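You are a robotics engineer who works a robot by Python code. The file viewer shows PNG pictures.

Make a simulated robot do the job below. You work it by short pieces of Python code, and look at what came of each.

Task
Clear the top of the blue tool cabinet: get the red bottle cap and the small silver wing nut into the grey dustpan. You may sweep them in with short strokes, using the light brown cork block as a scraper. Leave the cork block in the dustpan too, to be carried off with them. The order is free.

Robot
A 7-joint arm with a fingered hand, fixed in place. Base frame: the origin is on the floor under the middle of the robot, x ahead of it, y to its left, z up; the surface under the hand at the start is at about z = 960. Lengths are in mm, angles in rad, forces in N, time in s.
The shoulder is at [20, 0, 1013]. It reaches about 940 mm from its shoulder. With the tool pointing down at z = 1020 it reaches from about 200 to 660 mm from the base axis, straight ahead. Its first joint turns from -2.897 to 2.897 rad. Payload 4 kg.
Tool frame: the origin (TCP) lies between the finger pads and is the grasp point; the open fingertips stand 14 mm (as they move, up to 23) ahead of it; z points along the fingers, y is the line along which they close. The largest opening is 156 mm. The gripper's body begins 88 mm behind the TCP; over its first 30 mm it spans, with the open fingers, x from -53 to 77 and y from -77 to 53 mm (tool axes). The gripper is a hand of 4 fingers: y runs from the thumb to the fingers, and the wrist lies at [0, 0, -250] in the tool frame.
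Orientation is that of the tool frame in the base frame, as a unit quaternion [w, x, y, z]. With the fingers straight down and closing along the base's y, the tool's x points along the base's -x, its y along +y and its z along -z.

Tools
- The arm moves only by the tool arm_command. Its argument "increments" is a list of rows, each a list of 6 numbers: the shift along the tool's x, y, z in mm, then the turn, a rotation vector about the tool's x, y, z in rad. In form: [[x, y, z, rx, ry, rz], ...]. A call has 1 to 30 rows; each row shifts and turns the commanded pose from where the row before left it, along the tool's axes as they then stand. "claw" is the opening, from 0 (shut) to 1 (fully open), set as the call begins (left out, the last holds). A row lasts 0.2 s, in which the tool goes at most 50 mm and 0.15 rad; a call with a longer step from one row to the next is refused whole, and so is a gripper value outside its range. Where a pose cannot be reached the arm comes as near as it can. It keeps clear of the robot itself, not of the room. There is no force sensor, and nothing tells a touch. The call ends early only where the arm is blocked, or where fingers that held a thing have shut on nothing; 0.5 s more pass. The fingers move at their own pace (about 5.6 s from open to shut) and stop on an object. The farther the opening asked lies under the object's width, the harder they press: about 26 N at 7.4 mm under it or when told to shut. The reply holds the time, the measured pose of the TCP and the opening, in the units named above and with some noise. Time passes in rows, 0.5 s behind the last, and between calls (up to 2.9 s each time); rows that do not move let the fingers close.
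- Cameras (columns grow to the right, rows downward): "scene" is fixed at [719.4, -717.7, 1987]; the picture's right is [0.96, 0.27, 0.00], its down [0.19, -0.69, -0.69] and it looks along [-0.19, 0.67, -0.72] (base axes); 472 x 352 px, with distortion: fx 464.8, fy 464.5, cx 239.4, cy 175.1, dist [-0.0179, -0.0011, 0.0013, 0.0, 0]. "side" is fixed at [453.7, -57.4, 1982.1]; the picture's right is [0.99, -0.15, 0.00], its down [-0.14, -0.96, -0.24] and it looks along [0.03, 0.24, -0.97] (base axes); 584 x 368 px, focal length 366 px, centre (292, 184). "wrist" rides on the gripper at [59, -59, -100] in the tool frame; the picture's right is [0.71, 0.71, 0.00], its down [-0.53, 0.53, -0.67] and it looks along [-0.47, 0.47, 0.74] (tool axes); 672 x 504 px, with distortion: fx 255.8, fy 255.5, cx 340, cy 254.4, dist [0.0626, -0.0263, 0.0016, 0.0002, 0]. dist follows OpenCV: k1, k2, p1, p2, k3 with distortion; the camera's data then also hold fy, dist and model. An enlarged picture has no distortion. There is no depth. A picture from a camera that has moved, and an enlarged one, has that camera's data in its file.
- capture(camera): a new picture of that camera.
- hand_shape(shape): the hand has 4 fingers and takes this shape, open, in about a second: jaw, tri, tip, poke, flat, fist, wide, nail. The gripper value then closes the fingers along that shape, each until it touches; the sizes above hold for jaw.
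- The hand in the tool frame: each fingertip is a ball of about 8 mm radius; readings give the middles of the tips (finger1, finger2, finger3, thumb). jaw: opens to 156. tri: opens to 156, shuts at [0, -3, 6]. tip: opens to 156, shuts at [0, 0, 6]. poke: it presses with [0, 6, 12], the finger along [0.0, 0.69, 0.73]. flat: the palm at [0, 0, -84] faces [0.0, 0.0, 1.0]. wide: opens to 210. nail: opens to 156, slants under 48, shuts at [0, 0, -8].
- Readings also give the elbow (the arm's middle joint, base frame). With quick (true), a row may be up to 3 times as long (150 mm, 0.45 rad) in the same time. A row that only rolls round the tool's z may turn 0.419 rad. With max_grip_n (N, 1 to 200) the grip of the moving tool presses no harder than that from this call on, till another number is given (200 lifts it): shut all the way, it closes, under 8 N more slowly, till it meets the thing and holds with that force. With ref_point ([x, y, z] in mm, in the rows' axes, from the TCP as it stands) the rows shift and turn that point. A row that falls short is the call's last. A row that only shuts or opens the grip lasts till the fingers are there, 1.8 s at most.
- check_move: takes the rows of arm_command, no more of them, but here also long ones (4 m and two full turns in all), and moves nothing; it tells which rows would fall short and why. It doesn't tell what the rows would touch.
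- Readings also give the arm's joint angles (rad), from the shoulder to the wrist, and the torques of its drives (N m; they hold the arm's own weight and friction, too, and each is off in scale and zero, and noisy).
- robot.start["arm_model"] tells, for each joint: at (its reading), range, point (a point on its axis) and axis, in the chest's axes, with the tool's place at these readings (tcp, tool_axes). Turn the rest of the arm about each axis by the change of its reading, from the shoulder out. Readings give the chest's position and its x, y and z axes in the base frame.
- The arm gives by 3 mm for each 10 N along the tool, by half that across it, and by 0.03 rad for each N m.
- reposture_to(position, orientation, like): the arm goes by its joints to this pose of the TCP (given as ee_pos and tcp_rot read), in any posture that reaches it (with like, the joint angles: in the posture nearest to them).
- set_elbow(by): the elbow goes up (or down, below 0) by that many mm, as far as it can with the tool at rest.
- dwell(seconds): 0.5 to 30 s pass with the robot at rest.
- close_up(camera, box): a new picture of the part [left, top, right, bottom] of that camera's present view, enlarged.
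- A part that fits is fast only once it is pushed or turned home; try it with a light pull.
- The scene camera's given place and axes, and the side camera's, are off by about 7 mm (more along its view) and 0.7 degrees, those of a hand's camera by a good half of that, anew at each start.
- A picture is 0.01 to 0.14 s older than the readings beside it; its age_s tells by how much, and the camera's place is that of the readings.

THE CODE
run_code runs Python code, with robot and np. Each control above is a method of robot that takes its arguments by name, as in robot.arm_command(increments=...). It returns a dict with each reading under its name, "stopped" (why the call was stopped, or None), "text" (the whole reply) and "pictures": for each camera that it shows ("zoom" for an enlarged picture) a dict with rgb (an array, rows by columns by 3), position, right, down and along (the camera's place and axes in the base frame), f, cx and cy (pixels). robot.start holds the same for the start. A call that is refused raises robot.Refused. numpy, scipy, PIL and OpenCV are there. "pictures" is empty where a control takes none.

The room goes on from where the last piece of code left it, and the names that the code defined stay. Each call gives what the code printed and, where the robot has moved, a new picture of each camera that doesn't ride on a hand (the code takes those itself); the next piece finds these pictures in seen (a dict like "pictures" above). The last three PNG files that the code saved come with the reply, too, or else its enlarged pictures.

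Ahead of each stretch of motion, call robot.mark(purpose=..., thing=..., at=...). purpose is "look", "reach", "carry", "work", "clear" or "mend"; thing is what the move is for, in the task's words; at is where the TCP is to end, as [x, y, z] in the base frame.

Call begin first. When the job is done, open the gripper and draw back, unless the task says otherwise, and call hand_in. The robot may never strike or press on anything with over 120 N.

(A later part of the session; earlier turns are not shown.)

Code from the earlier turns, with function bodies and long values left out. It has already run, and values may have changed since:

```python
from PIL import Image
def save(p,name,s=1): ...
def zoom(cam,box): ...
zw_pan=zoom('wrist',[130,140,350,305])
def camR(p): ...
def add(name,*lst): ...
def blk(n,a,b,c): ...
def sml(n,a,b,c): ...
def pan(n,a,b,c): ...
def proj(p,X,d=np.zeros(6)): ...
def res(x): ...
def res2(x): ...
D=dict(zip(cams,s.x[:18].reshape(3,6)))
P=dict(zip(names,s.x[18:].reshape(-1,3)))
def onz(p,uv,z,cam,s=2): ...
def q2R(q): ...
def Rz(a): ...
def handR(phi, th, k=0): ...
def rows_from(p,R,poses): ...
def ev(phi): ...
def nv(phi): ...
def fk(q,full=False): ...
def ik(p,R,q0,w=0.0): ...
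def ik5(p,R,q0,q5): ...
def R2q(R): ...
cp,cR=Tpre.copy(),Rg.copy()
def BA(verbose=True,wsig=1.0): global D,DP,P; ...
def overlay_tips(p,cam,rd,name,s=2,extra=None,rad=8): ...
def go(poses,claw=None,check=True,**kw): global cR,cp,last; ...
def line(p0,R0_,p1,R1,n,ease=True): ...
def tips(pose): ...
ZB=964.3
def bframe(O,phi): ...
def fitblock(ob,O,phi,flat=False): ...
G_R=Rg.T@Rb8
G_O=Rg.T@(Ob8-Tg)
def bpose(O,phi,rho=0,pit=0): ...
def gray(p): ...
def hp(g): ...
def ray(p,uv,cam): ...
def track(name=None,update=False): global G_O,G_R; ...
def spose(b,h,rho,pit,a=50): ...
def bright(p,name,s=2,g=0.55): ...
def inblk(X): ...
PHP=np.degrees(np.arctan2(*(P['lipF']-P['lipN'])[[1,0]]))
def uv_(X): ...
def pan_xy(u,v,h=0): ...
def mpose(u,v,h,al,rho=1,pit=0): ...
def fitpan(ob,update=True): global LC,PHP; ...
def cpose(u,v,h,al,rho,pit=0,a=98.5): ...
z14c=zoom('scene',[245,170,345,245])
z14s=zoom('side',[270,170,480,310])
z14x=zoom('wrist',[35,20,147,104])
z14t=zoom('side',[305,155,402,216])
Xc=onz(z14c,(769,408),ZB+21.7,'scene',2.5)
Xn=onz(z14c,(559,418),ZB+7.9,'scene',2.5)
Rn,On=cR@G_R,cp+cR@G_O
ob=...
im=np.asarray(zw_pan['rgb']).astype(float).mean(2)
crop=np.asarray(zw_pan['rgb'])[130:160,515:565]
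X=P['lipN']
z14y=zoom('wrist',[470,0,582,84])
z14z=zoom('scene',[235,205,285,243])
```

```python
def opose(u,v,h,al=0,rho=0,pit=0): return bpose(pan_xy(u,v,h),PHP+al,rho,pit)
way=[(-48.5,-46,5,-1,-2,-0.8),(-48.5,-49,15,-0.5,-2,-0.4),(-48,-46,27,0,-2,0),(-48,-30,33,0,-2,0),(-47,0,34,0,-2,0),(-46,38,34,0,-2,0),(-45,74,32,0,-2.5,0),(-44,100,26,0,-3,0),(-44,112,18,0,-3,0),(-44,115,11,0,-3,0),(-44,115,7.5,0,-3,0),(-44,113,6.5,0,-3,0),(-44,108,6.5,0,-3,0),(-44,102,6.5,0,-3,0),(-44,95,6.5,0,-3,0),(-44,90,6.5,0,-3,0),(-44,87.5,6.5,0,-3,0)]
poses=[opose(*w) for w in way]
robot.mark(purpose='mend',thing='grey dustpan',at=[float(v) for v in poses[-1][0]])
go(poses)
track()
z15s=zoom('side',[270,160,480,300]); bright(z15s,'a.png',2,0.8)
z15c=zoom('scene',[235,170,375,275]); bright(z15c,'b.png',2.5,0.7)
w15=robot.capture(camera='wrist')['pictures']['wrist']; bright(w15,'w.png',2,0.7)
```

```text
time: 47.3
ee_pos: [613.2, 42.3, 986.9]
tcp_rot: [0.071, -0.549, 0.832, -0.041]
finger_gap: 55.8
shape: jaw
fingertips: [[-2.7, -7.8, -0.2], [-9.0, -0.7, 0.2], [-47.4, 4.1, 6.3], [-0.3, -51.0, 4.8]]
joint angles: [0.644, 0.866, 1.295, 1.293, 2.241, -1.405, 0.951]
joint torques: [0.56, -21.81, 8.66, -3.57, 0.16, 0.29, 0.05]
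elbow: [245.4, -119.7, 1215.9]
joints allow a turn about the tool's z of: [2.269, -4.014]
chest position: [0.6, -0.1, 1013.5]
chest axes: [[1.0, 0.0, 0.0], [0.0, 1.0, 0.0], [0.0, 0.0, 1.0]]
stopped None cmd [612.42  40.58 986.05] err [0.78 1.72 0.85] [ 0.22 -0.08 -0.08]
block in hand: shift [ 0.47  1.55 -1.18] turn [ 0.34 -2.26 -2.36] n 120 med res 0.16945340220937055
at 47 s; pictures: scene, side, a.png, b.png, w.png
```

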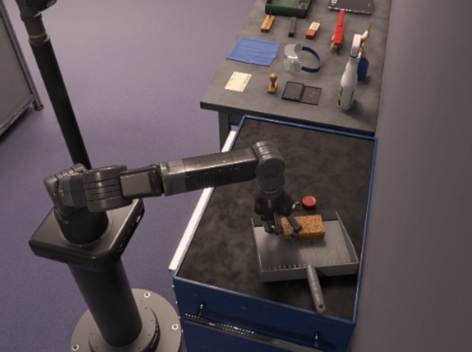

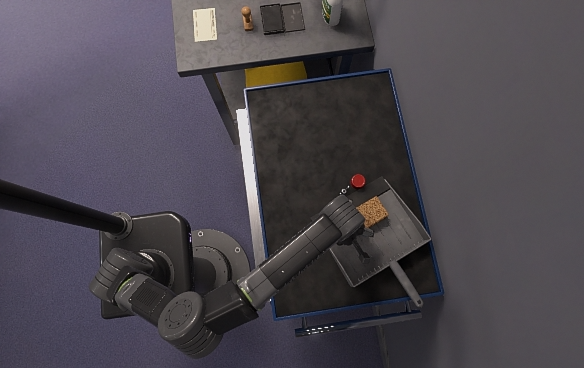

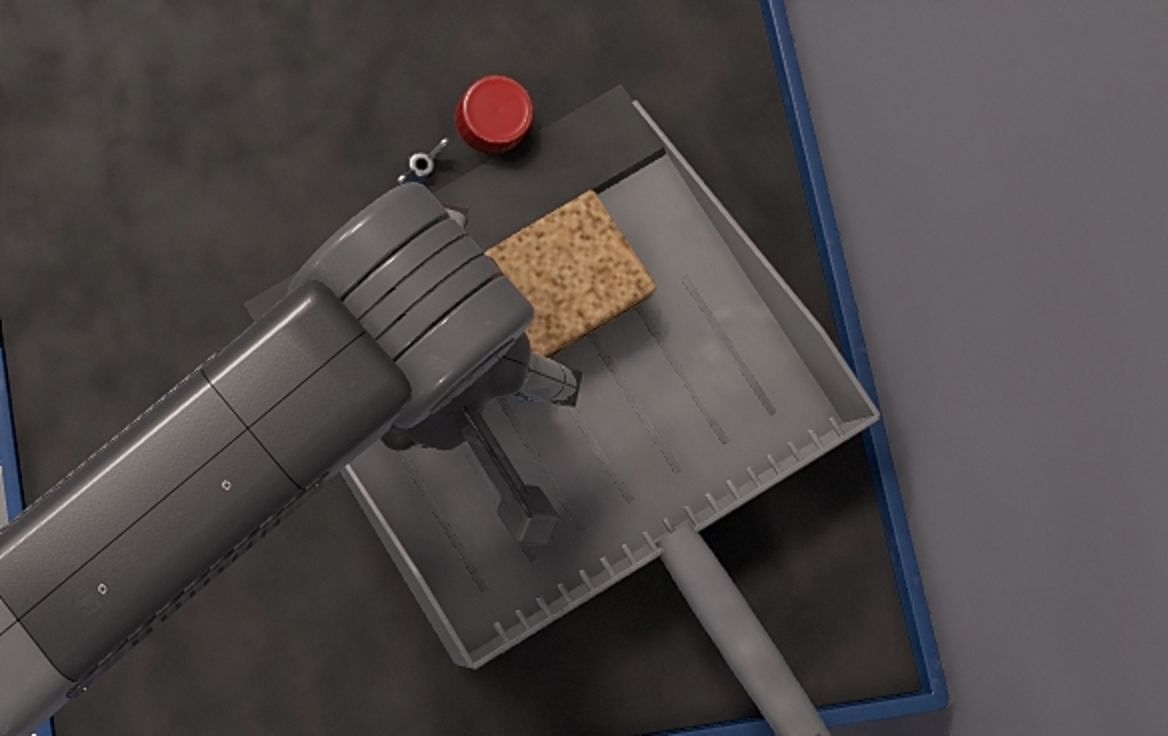

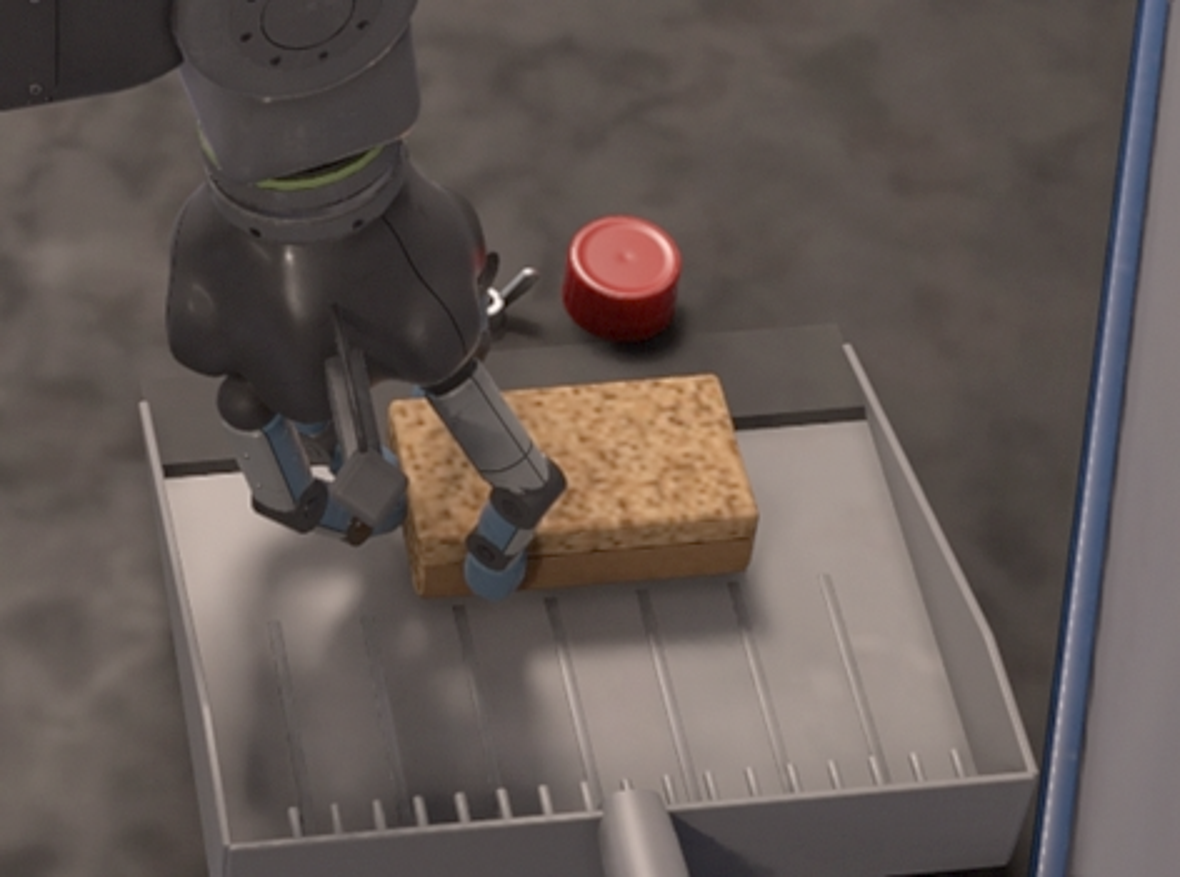

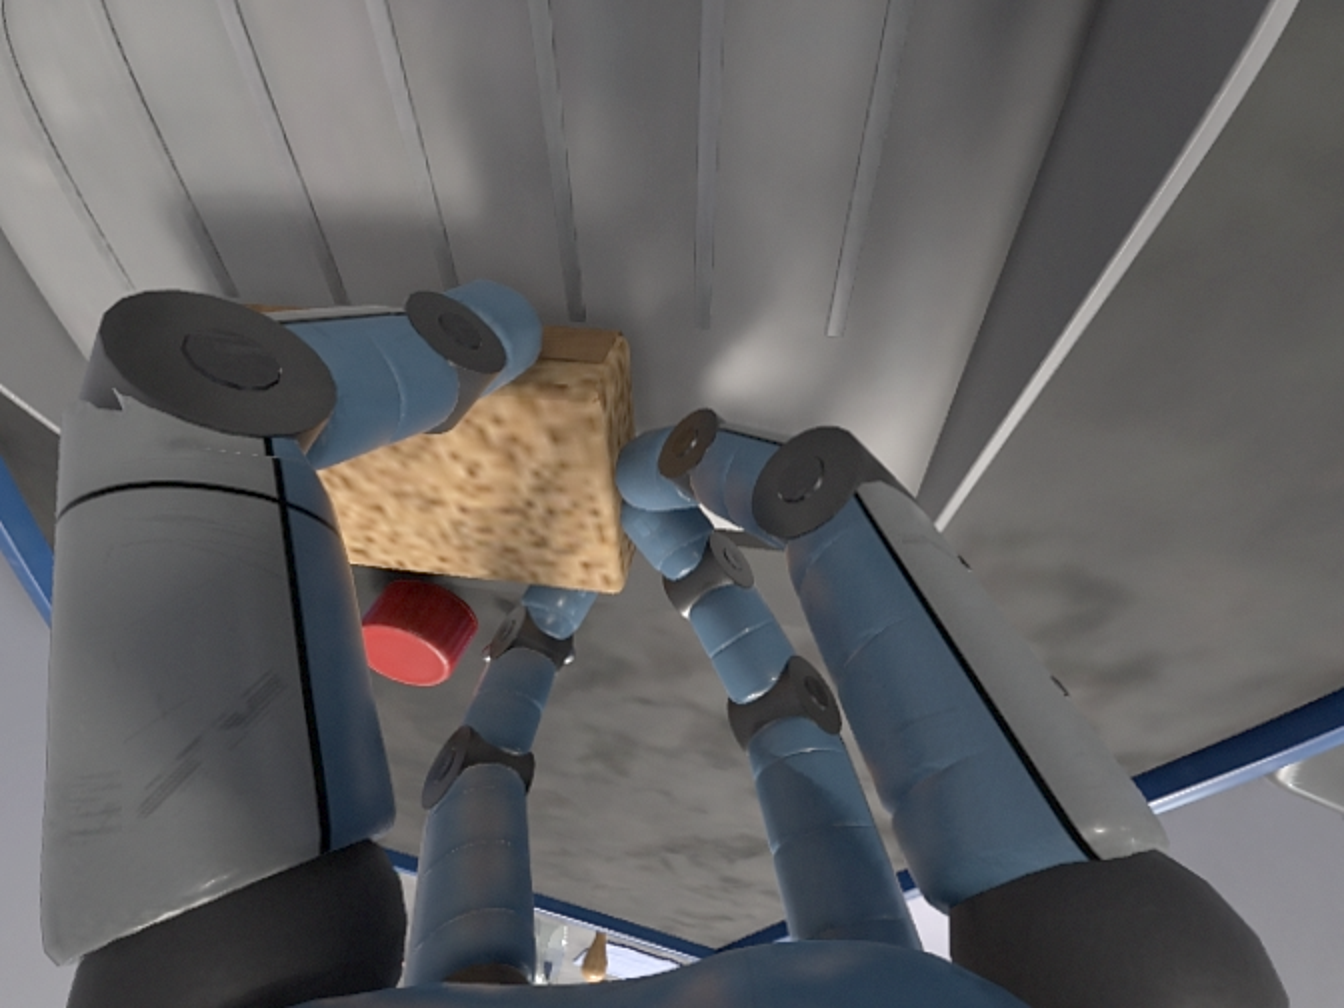

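```python
fitpan([('side',n,z15s,2,uv) for n,uv in dict(lipF=(620,84),lipN=(243,302),wtF=(635,102),backF=(878,416),backN=(475,666)).items()]+[('scene',n,z15c,2.5,uv) for n,uv in dict(wtF=(847,346),wtN=(143,404),backF=(1035,774),backN=(228,850)).items()])
Xc=(onz(z15c,(625,256),ZB+21.7,'scene',2.5)+onz(z15s,(498,108),ZB+21.7,'side'))/2; Xn=onz(z15s,(421,164),ZB+7.9,'side')
track(update=True); Rn,On=cR@G_R,cp+cR@G_O
print('cap',uv_(Xc),'nut',uv_(Xn),'tips',uv_(onz(z15s,(446,140),ZB+17,'side')),uv_(onz(z15s,(399,181),ZB+17,'side')),'O',uv_(On),'far',uv_(On+Rn@[108.5,0,0]),'A',uv_(On+Rn@[0,61,0]))
print('far back corner',pan_xy(121,214),'near back corner',pan_xy(-121,214))
ob=[('scene',n,z15c,2.5,uv) for n,uv in dict(A=(389,404),B=(419,541),C=(759,511),D=(715,373),Bb=(423,600),Cb=(748,570)).items()]+[('side',n,z15s,2,uv) for n,uv in dict(C=(656,287),D=(592,190)).items()]
fitblock(ob,On,21.5)
```

```text
lip centre [638.66 130.52 964.3 ] heading 21.7047727223653 turn -9.481648781706191 rms 0.5941601873155002
 shift at v 0 [ 24.06 -17.35] 29.662923096298943
 shift at v 107 [  8.22 -25.23] 26.536193119604956
 shift at v 160 [  0.38 -29.13] 29.134711834557347
block in hand: shift [ 0.48  1.55 -1.2 ] turn [ 0.35 -2.26 -2.35] n 120 med res 0.17325725750229992
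cap [ 48.41 -19.66  21.7 ] nut [ -0.15 -16.47   7.9 ] tips [ 16.27 -19.73  17.  ] [-17.4  -13.43  17.  ] O [-44.16 103.91   6.39] far [ 64.34 104.18   6.84] A [-43.99  42.98   3.39]
far back corner [830.22 -23.56 964.3 ] near back corner [ 605.38 -113.05  964.3 ]
O [635.61  16.87 972.56] rot [-4.18 -0.51 -0.3 ] rms 0.24548221437368156 bottom corners h [8.3, 9.3, 4.8, 3.8]
at 47 s; pictures: 139_zoom.png
```

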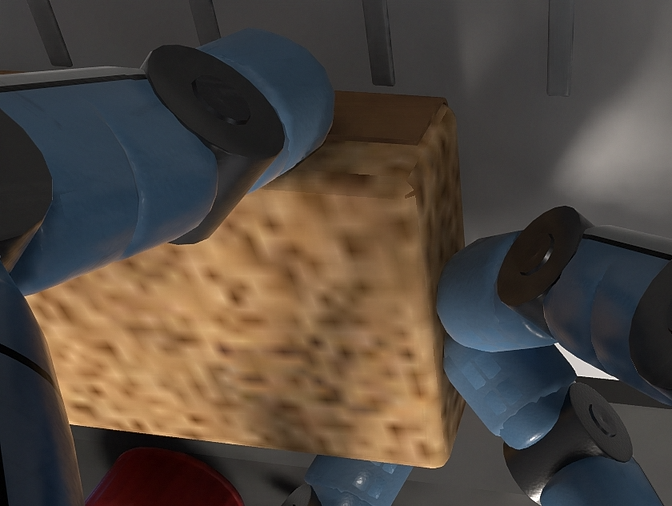

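```python
way=[(-44,106,9,0,-1.5,0),(-44.5,103,12,0,1,0),(-45,88,12,0,3,0),(-46,70,11,0,3,0),(-46,61,10.5,0,3,0),(-46,55.5,10.5,0,3,0),(-46,53,10.5,0,3,0),(-46,54,10.7,0,3,0),(-46,58,16,0,3,0),(-46,57,27,0,2,0),(-46,42,33,0,1,0),(-46,8,34,0,0,0),(-46,-34,33,0,-0.5,0),(-46,-72,28,0,-0.8,0.3),(-46,-94,16,0,-0.8,0.4),(-46,-101,6,0,-0.8,0.4),(-46,-102,2.2,0,-0.8,0.4)]
poses=[opose(*w) for w in way]
robot.mark(purpose='mend',thing='red bottle cap',at=[float(v) for v in poses[-1][0]])
go(poses)
track(update=True)
z16s=zoom('side',[295,145,392,206]); bright(z16s,'a.png',2,0.8)
z16c=zoom('scene',[240,155,340,230]); bright(z16c,'b.png',2.5,0.7)
```

```text
time: 51.2
ee_pos: [534.1, 231.4, 983.4]
tcp_rot: [0.069, -0.55, 0.832, -0.022]
finger_gap: 55.5
shape: jaw
fingertips: [[-2.7, -7.8, -0.2], [-9.0, -0.7, 0.2], [-47.4, 4.1, 6.3], [-0.3, -51.0, 4.8]]
joint angles: [0.365, 0.796, 1.307, 1.424, 2.286, -1.372, 1.332]
joint torques: [1.21, -19.97, 8.66, -4.37, -0.11, 0.34, 0.07]
elbow: [256.9, -52.5, 1232.7]
joints allow a turn about the tool's z of: [1.92, -4.363]
chest position: [0.6, -0.1, 1013.5]
chest axes: [[1.0, 0.0, 0.0], [0.0, 1.0, 0.0], [0.0, 0.0, 1.0]]
stopped None cmd [534.88 230.69 983.06] err [-0.78  0.71  0.34] [ 0.26 -0.02  0.01]
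block in hand: shift [ 0.37  1.59 -1.12] turn [ 0.22 -1.89 -2.4 ] n 120 med res 0.183504056666834
at 51 s; pictures: scene, side, a.png, b.png
```

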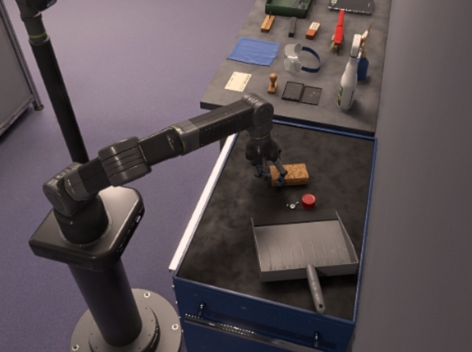

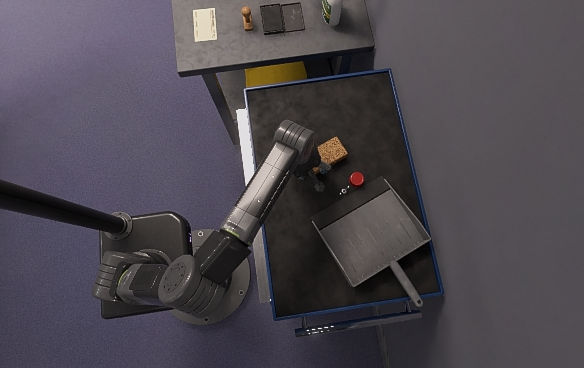

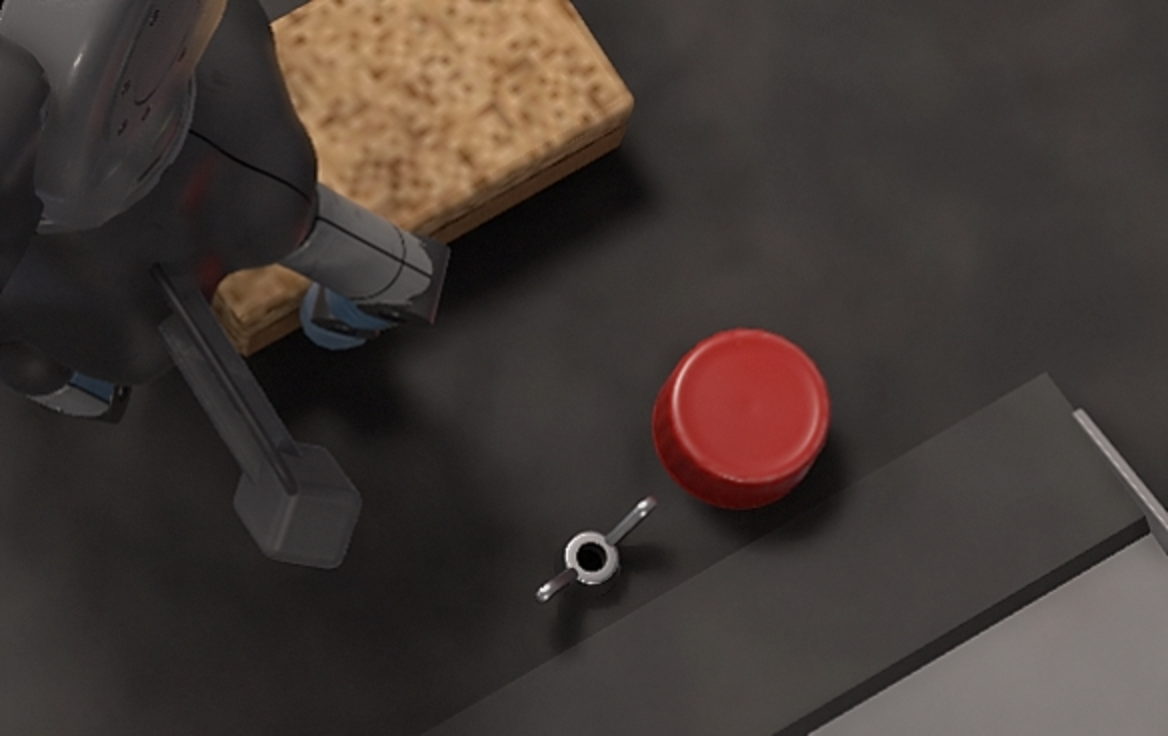

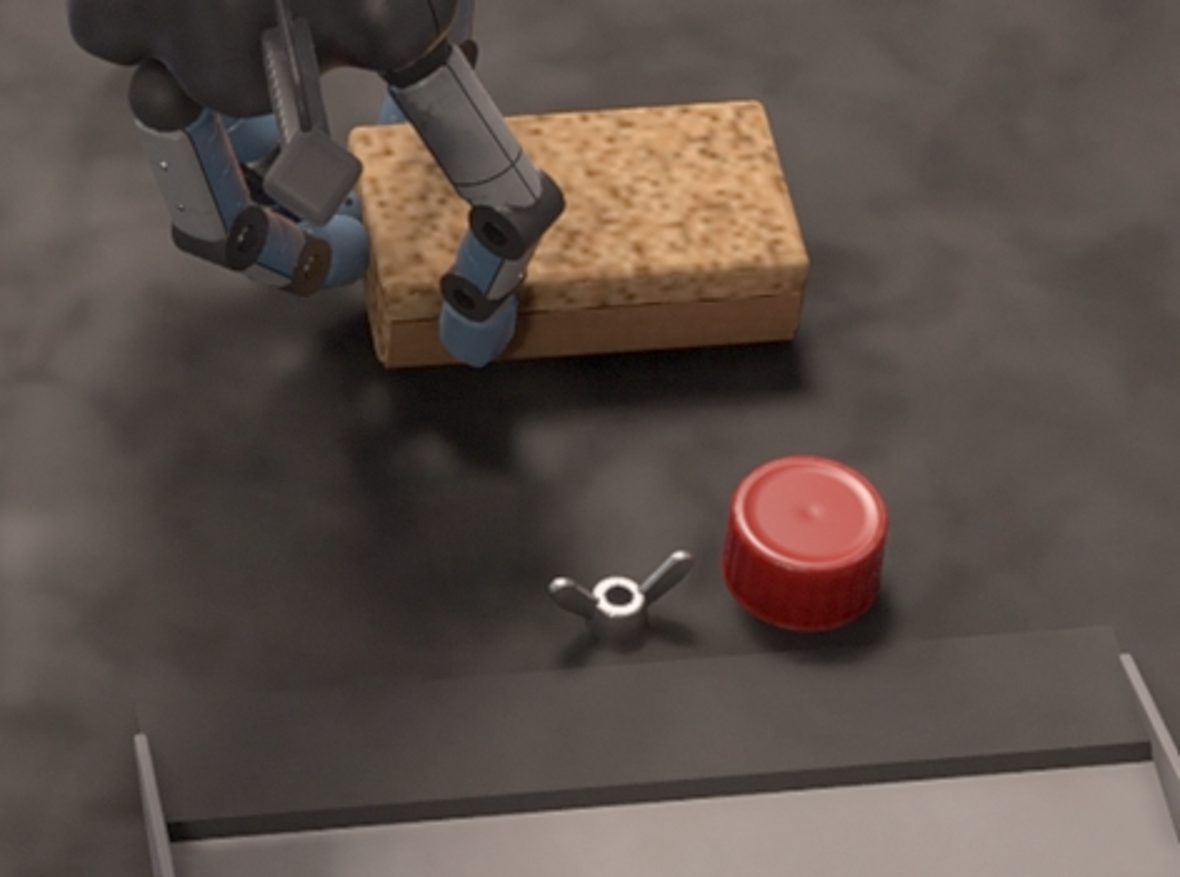

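```python
Xc=(onz(z16c,(812,511),ZB+21.7,'scene',2.5)+onz(z16s,(750,405),ZB+21.7,'side'))/2; Xn=(onz(z16s,(591,557),ZB+7.9,'side')+onz(z16c,(618,596),ZB+7.9,'scene',2.5))/2
Rn,On=cR@G_R,cp+cR@G_O
print('cap',uv_(Xc),inblk(Xc),'nut',uv_(Xn),inblk(Xn),'O',uv_(On),'far',uv_(On+Rn@[108.5,0,0]))
print('lip',uv_(onz(z16s,(1047,373),ZB,'side')),uv_(onz(z16s,(430,732),ZB,'side')))
ob=[('scene',n,z16c,2.5,uv) for n,uv in dict(A=(349,129),B=(384,289),C=(811,259),D=(761,99),Bb=(388,368),Cb=(796,339)).items()]+[('side',n,z16s,2,uv) for n,uv in dict(C=(635,101),B=(239,324)).items()]
R_,O_=fitblock(ob,On,21.5); print(uv_(O_))
pe=opose(-47,18,3.0,0,-0.8,0.4)
print(robot.check_move(increments=rows_from(cp,cR,[pe]))['text'])
```

```text
cap [ 48.63 -26.68  21.7 ] [94.83 75.26] nut [  0.03 -16.3    7.9 ] [46.24 85.69] O [ -46.12 -102.04    2.28] far [  62.37 -101.92    0.82]
lip [120.29  -0.33   0.  ] [-53.19  -0.8    0.  ]
O [558.71 206.1  970.06] rot [-1.83  0.81  0.19] rms 0.31564345385373793 bottom corners h [5.8, 4.2, 2.3, 3.8]
[-46.33 -99.79   5.76]
every row is in reach
fingertips at the last pose, as now bent (base frame): [[587.0, 118.0, 985.0], [583.0, 127.0, 984.0], [594.0, 164.0, 982.0], [626.0, 99.0, 984.0]]
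at 51 s; pictures: scene, side
```

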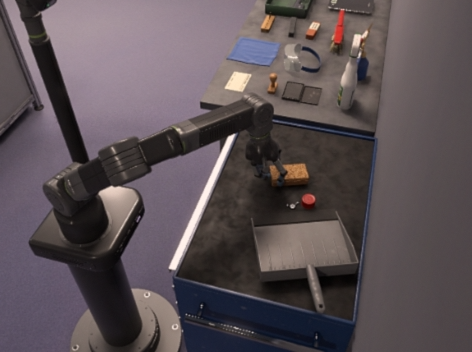

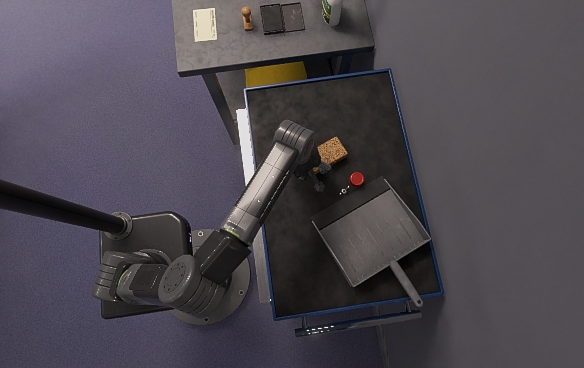

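```python
pe=opose(-47.5,18,2.6,0,-0.8,0.3)
robot.mark(purpose='work',thing='red bottle cap and small silver wing nut',at=[float(v) for v in pe[0]])
go([pe],check=False,quick=True)
track()
z17s=zoom('side',[270,160,480,300]); bright(z17s,'a.png',2,0.8)
z17c=zoom('scene',[240,180,360,270]); bright(z17c,'b.png',2.5,0.7)
w17=robot.capture(camera='wrist')['pictures']['wrist']; bright(w17,'w.png',2,0.7)
```

```text
time: 51.9
ee_pos: [579.2, 119.9, 983.8]
tcp_rot: [0.074, -0.551, 0.831, -0.021]
finger_gap: 55.5
shape: jaw
fingertips: [[-2.7, -7.8, -0.2], [-9.0, -0.7, 0.2], [-47.4, 4.1, 6.3], [0.2, -49.6, 6.3]]
joint angles: [0.585, 0.836, 1.337, 1.4, 2.272, -1.375, 1.11]
joint torques: [0.61, -20.48, 8.42, -4.36, -0.16, 0.11, 0.04]
elbow: [247.6, -107.8, 1223.9]
joints allow a turn about the tool's z of: [2.094, -4.189]
chest position: [0.5, -0.1, 1013.5]
chest axes: [[1.0, 0.0, 0.0], [0.0, 1.0, 0.0], [0.0, 0.0, 1.0]]
stopped None cmd [577.85 118.54 983.34] err [1.35 1.36 0.46] [ 0.36 -0.05  0.13]
block in hand: shift [ 0.55  1.69 -1.23] turn [ 0.13 -2.54 -2.43] n 120 med res 0.17279685922147792
at 52 s; pictures: scene, side, a.png, b.png, w.png
```

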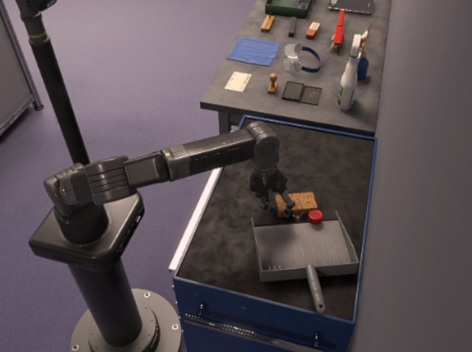

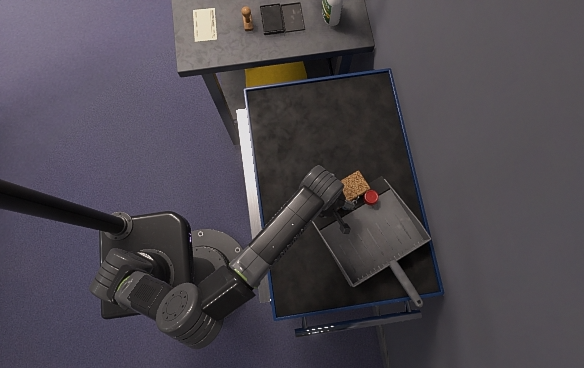

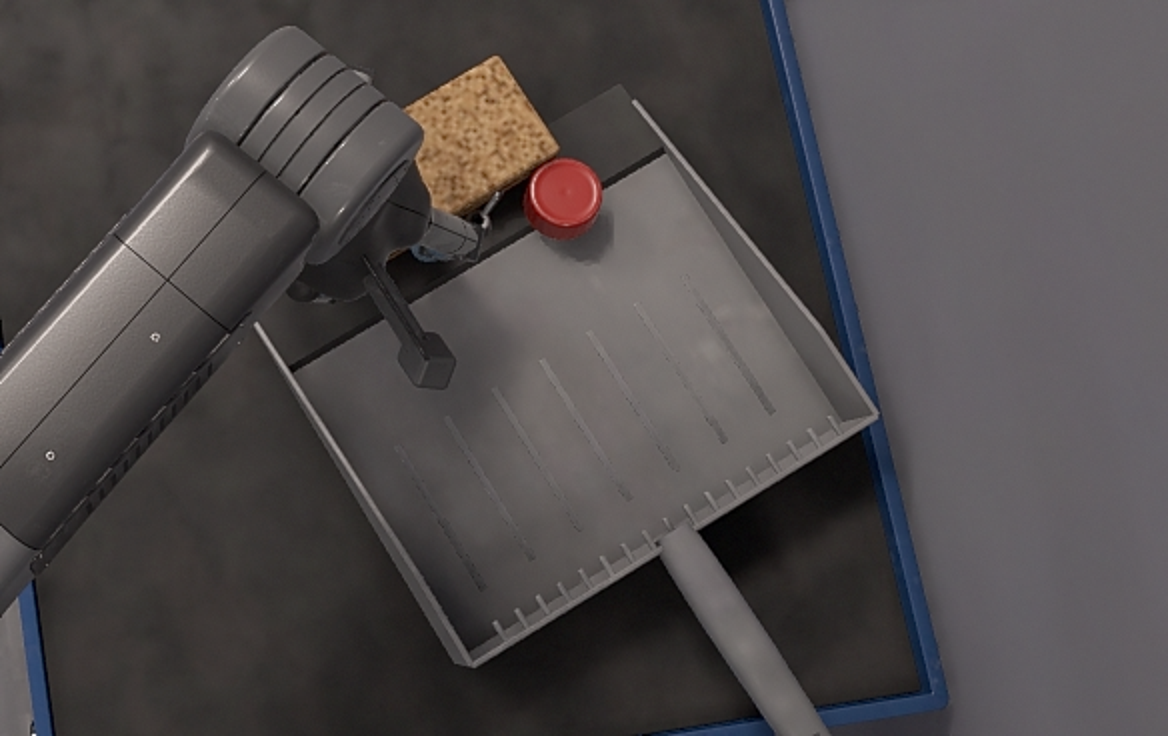

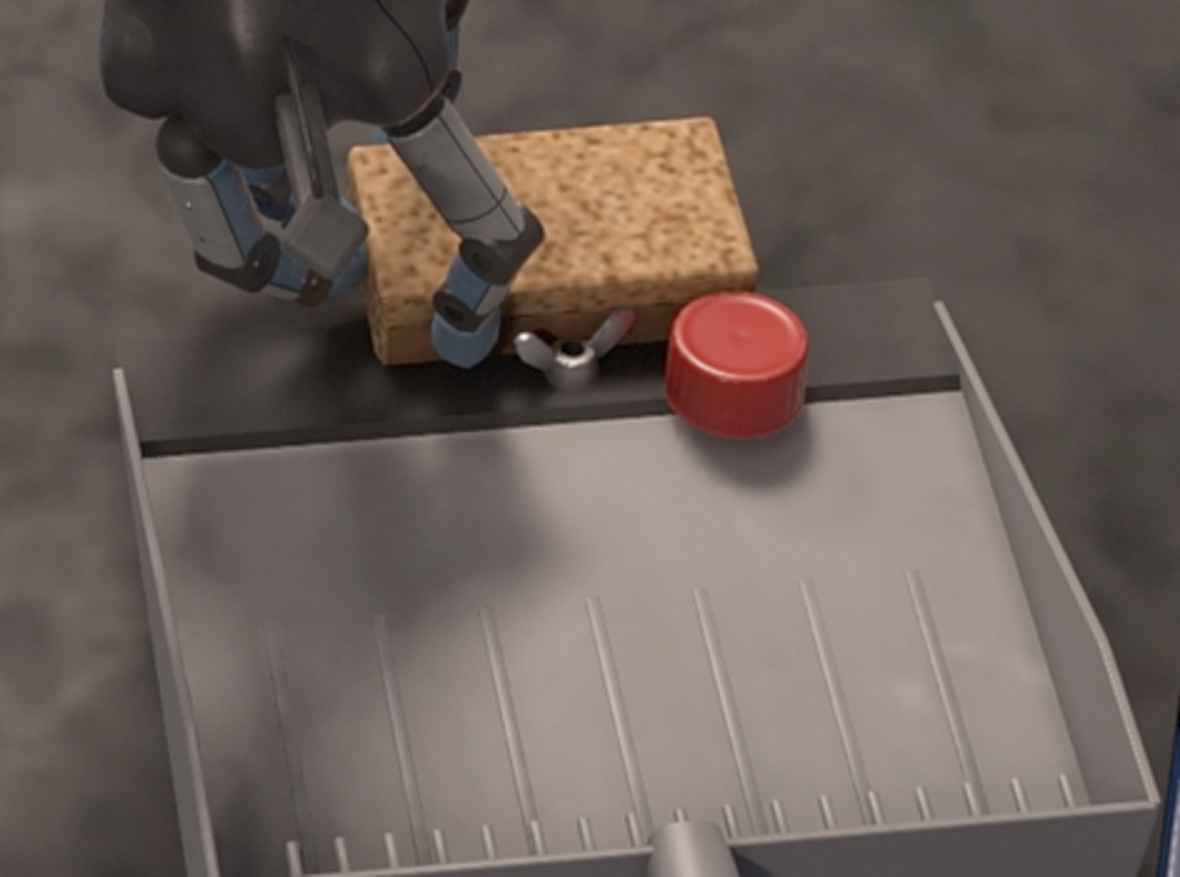

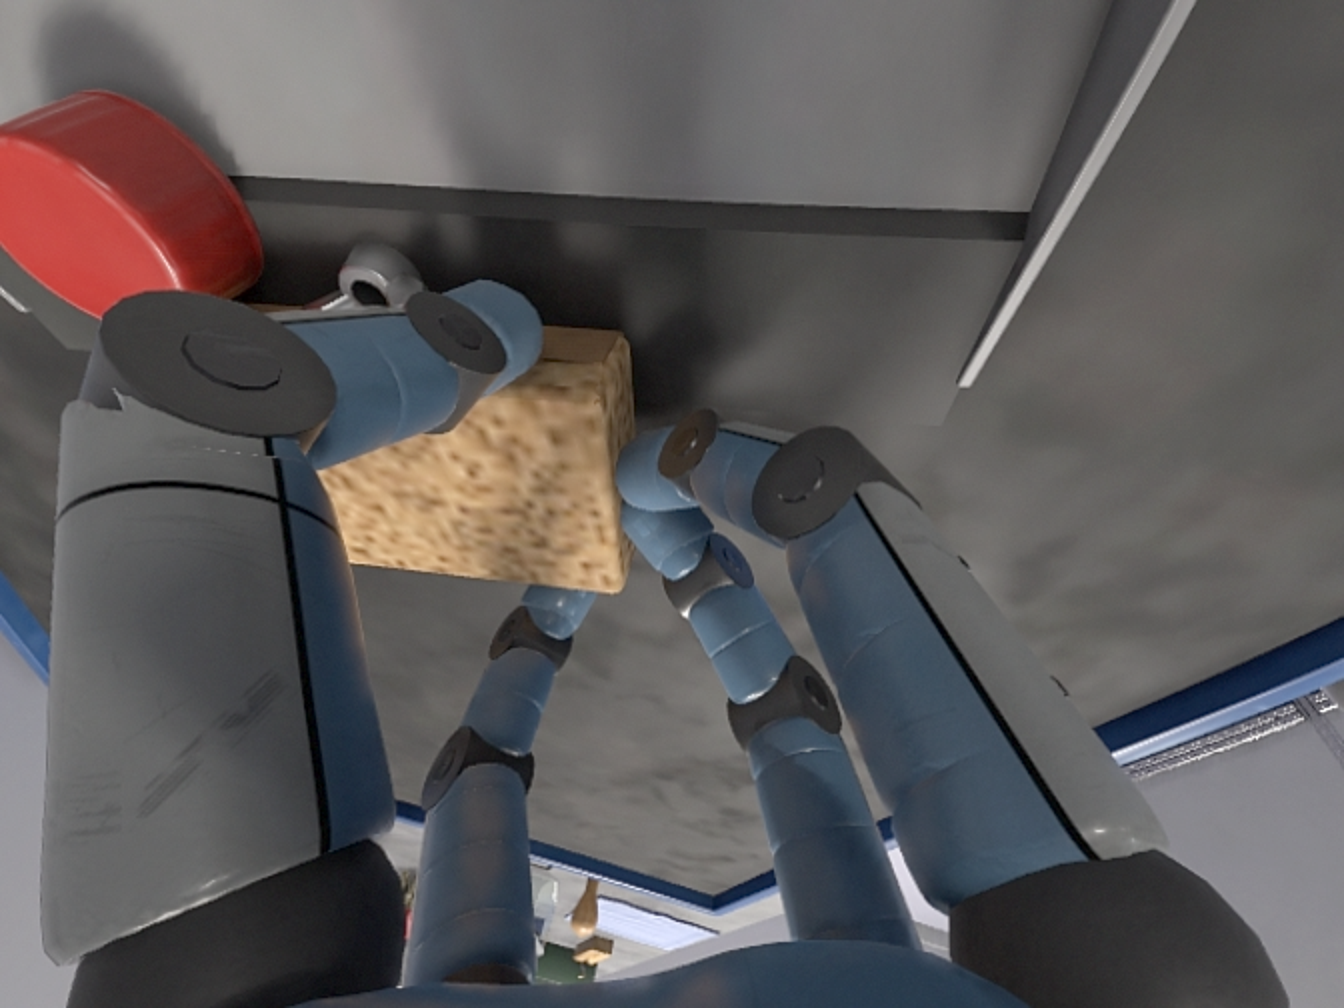

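```python
fitpan([('side',n,z17s,2,uv) for n,uv in dict(lipF=(620,84),wtN=(256,324),wtF=(635,102),backF=(878,415),backN=(475,666)).items()]+[('scene',n,z17c,2.5,uv) for n,uv in dict(wtF=(938,304),wtN=(118,371),backF=(1158,802)).items()])
track(update=True)
Xc=onz(z17s,(567,191),ZB+28,'side'); Xn=onz(z17c,(573,349),ZB+12.5,'scene',2.5)
print('cap',uv_(Xc),inblk(Xc),'nut',uv_(Xn),inblk(Xn))
way=[(-44.5,19,3.4,0,0,0.2),(-42,23,4.3,0.5,0.8,0.2),(-40.5,30,5.6,1.5,1.3,0.2),(-39,39,7.2,3,1.6,0.2),(-37.5,48,7.6,4.5,2.2,0.1),(-35.5,58,7.4,6,3.2,0),(-33.5,69,6.9,7,4,0),(-31.7,80,6.2,7.5,4.3,0),(-30.2,89,5.7,7.5,4.3,0),(-29.5,93,5.5,7.5,4.3,0)]
poses=[opose(*w) for w in way]
robot.mark(purpose='work',thing='red bottle cap and small silver wing nut',at=[float(v) for v in poses[-1][0]])
go(poses)
track(update=True)
z18s=zoom('side',[270,160,480,300]); bright(z18s,'a.png',2,0.8)
z18c=zoom('scene',[240,185,370,283]); bright(z18c,'b.png',2.5,0.7)
w18=robot.capture(camera='wrist')['pictures']['wrist']; bright(w18,'w.png',2,0.7)
```

```text
lip centre [638.54 130.72 964.3 ] heading 21.794578961499443 turn -9.391842542572046 rms 0.34450618177970804
 shift at v 0 [ 23.94 -17.15] 29.449984211518128
 shift at v 107 [  8.26 -24.97] 26.299526460430897
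 shift at v 160 [  0.49 -28.84] 28.844575130337955
block in hand: shift [ 0.36  1.73 -1.05] turn [ 0.07 -2.15 -2.57] n 120 med res 0.17213387278829373
cap [53.51 37.44 28.  ] [101.09  18.99] nut [ 8.73 24.96 12.5 ] [56.26  6.7 ]
time: 54.5
ee_pos: [620.0, 50.7, 988.8]
tcp_rot: [0.08, -0.603, 0.793, 0.024]
finger_gap: 55.5
shape: jaw
fingertips: [[-2.7, -7.8, -0.2], [-9.0, -0.7, 0.2], [-47.4, 4.1, 6.3], [0.2, -49.6, 6.3]]
joint angles: [0.62, 0.96, 1.342, 1.166, 2.29, -1.477, 0.763]
joint torques: [0.77, -23.43, 8.69, -3.8, 0.07, 0.26, 0.03]
elbow: [263.9, -129.8, 1192.0]
joints allow a turn about the tool's z of: [2.443, -3.84]
chest position: [0.6, -0.1, 1013.5]
chest axes: [[1.0, 0.0, 0.0], [0.0, 1.0, 0.0], [0.0, 0.0, 1.0]]
stopped None cmd [620.41  50.84 988.76] err [-0.41 -0.14  0.04] [-0.25 -0.21  0.13]
block in hand: shift [ 0.32  1.68 -1.09] turn [ 0.19 -2.01 -2.52] n 120 med res 0.17781385160117225
at 54 s; pictures: scene, side, a.png, b.png, w.png
```

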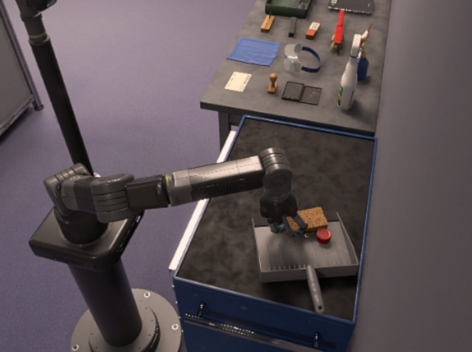

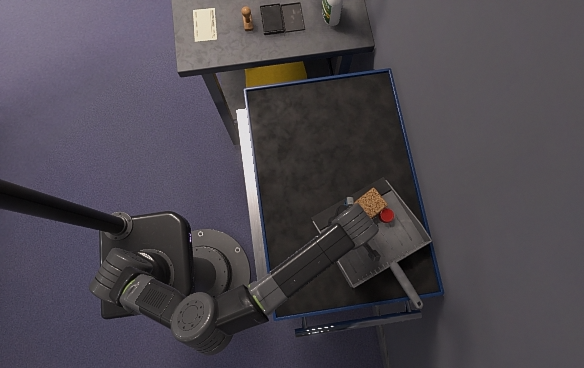

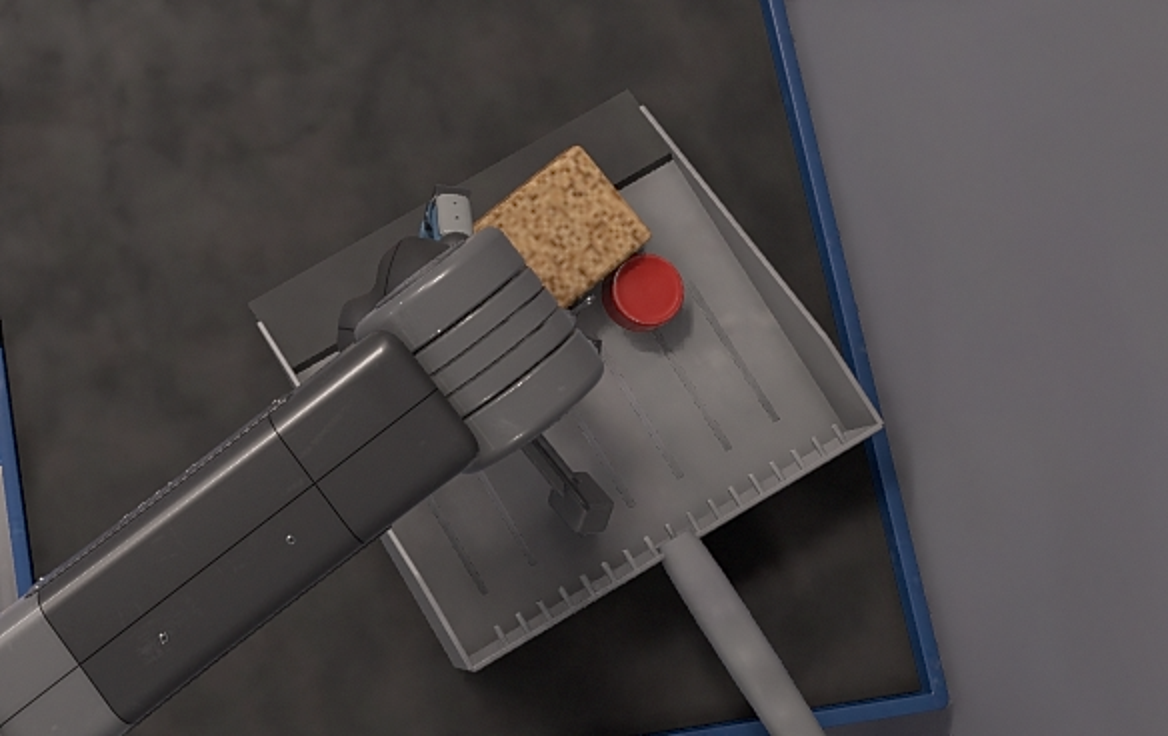

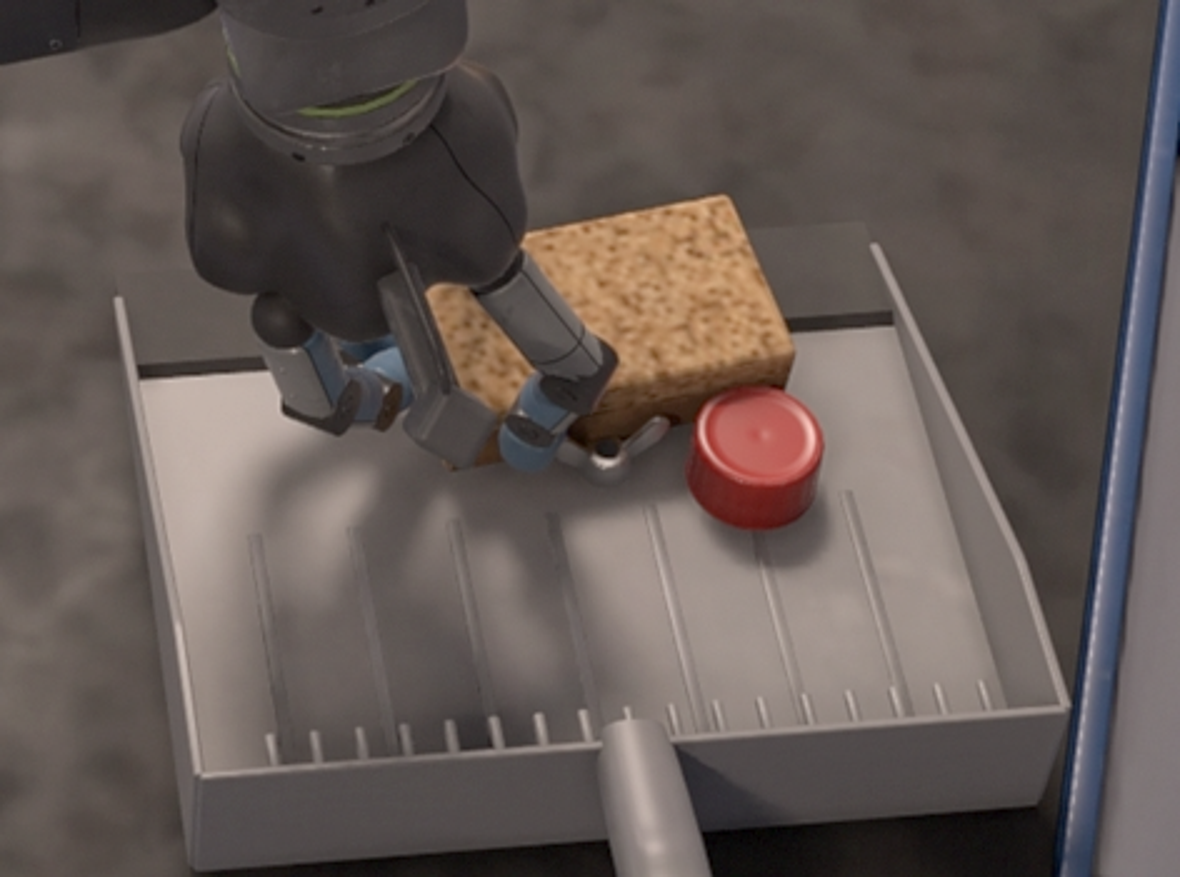

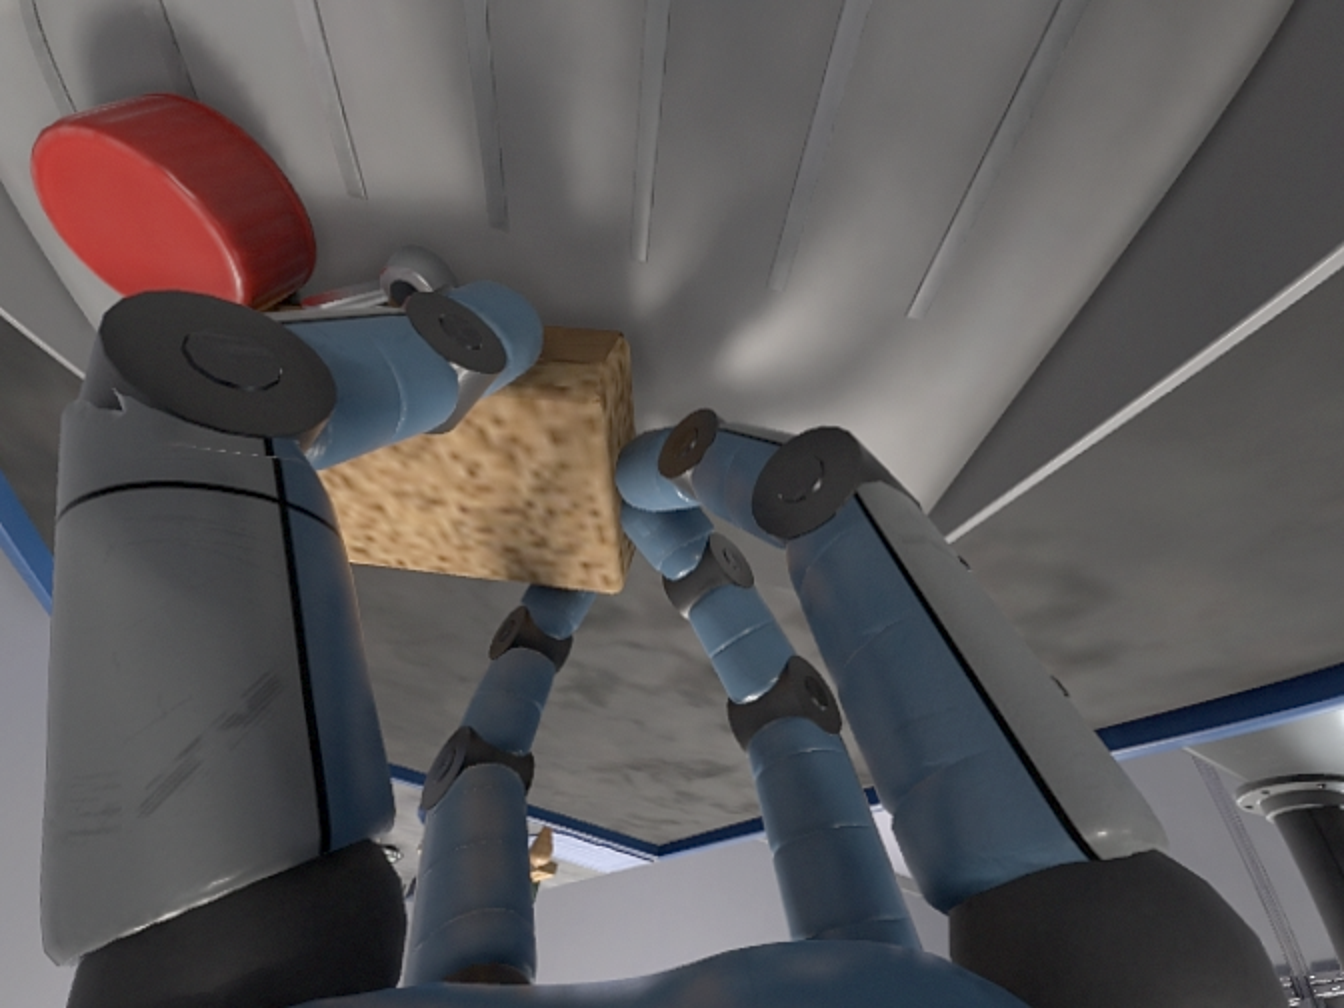

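```python
fitpan([('side',n,z18s,2,uv) for n,uv in dict(lipF=(628,89),lipN=(248,303),wtN=(259,323),wtF=(642,107),backF=(881,426),backN=(473,671)).items()]+[('scene',n,z18c,2.5,uv) for n,uv in dict(wtF=(874,245),wtN=(118,299),backF=(1069,706),backN=(198,777)).items()])
Rn,On=cR@G_R,cp+cR@G_O; o=uv_(On); print(o)
way=[(o[0]+0.5,o[1]+3,6.6,8.3,4.3,0),(o[0]+2,o[1]+12,6.8,8,4.5,0),(o[0]+4,o[1]+23,6.4,7.5,4.5,0),(o[0]+5.5,o[1]+34,5.9,7,4.5,0),(o[0]+7,o[1]+43,5.4,6.5,4,0),(o[0]+8,o[1]+48,4.4,6,2.8,0),(o[0]+8.3,o[1]+50,3.2,6,1.7,0),(o[0]+8.3,o[1]+50,2.2,6,1.2,0)]
poses=[opose(*w) for w in way]
robot.mark(purpose='carry',thing='light brown cork block',at=[float(v) for v in poses[-1][0]])
go(poses)
track()
z19s=zoom('side',[270,160,480,300]); bright(z19s,'a.png',2,0.8)
z19c=zoom('scene',[240,195,370,293]); bright(z19c,'b.png',2.5,0.7)
w19=robot.capture(camera='wrist')['pictures']['wrist']; bright(w19,'w.png',2,0.7)
```

```text
lip centre [641.36 128.82 964.3 ] heading 20.869331231703097 turn -10.317090272368393 rms 0.3973848589077008
 shift at v 0 [ 26.76 -19.05] 32.84597433620184
 shift at v 107 [  9.47 -27.5 ] 29.079946702682026
 shift at v 160 [  0.9  -31.68] 31.69133567911772
[-29.99  90.74   5.45]
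time: 56.3
ee_pos: [646.9, 8.7, 984.6]
tcp_rot: [0.078, -0.587, 0.806, -0.004]
finger_gap: 55.5
shape: jaw
fingertips: [[-2.7, -7.8, -0.2], [-9.0, -0.7, 0.2], [-47.4, 4.1, 6.3], [0.2, -49.6, 6.3]]
joint angles: [0.597, 0.984, 1.29, 1.063, 2.238, -1.482, 0.712]
joint torques: [1.44, -25.37, 8.0, -3.6, 0.02, 0.38, 0.08]
elbow: [267.4, -127.6, 1184.6]
joints allow a turn about the tool's z of: [2.443, -3.84]
chest position: [0.6, -0.1, 1013.5]
chest axes: [[1.0, 0.0, 0.0], [0.0, 1.0, 0.0], [0.0, 0.0, 1.0]]
stopped None cmd [646.26   9.05 983.9 ] err [ 0.64 -0.35  0.7 ] [-0.05 -0.15  0.01]
block in hand: shift [ 0.34  1.72 -1.08] turn [ 0.13 -2.13 -2.57] n 120 med res 0.1708361139572503
at 56 s; pictures: scene, side, a.png, b.png, w.png
```

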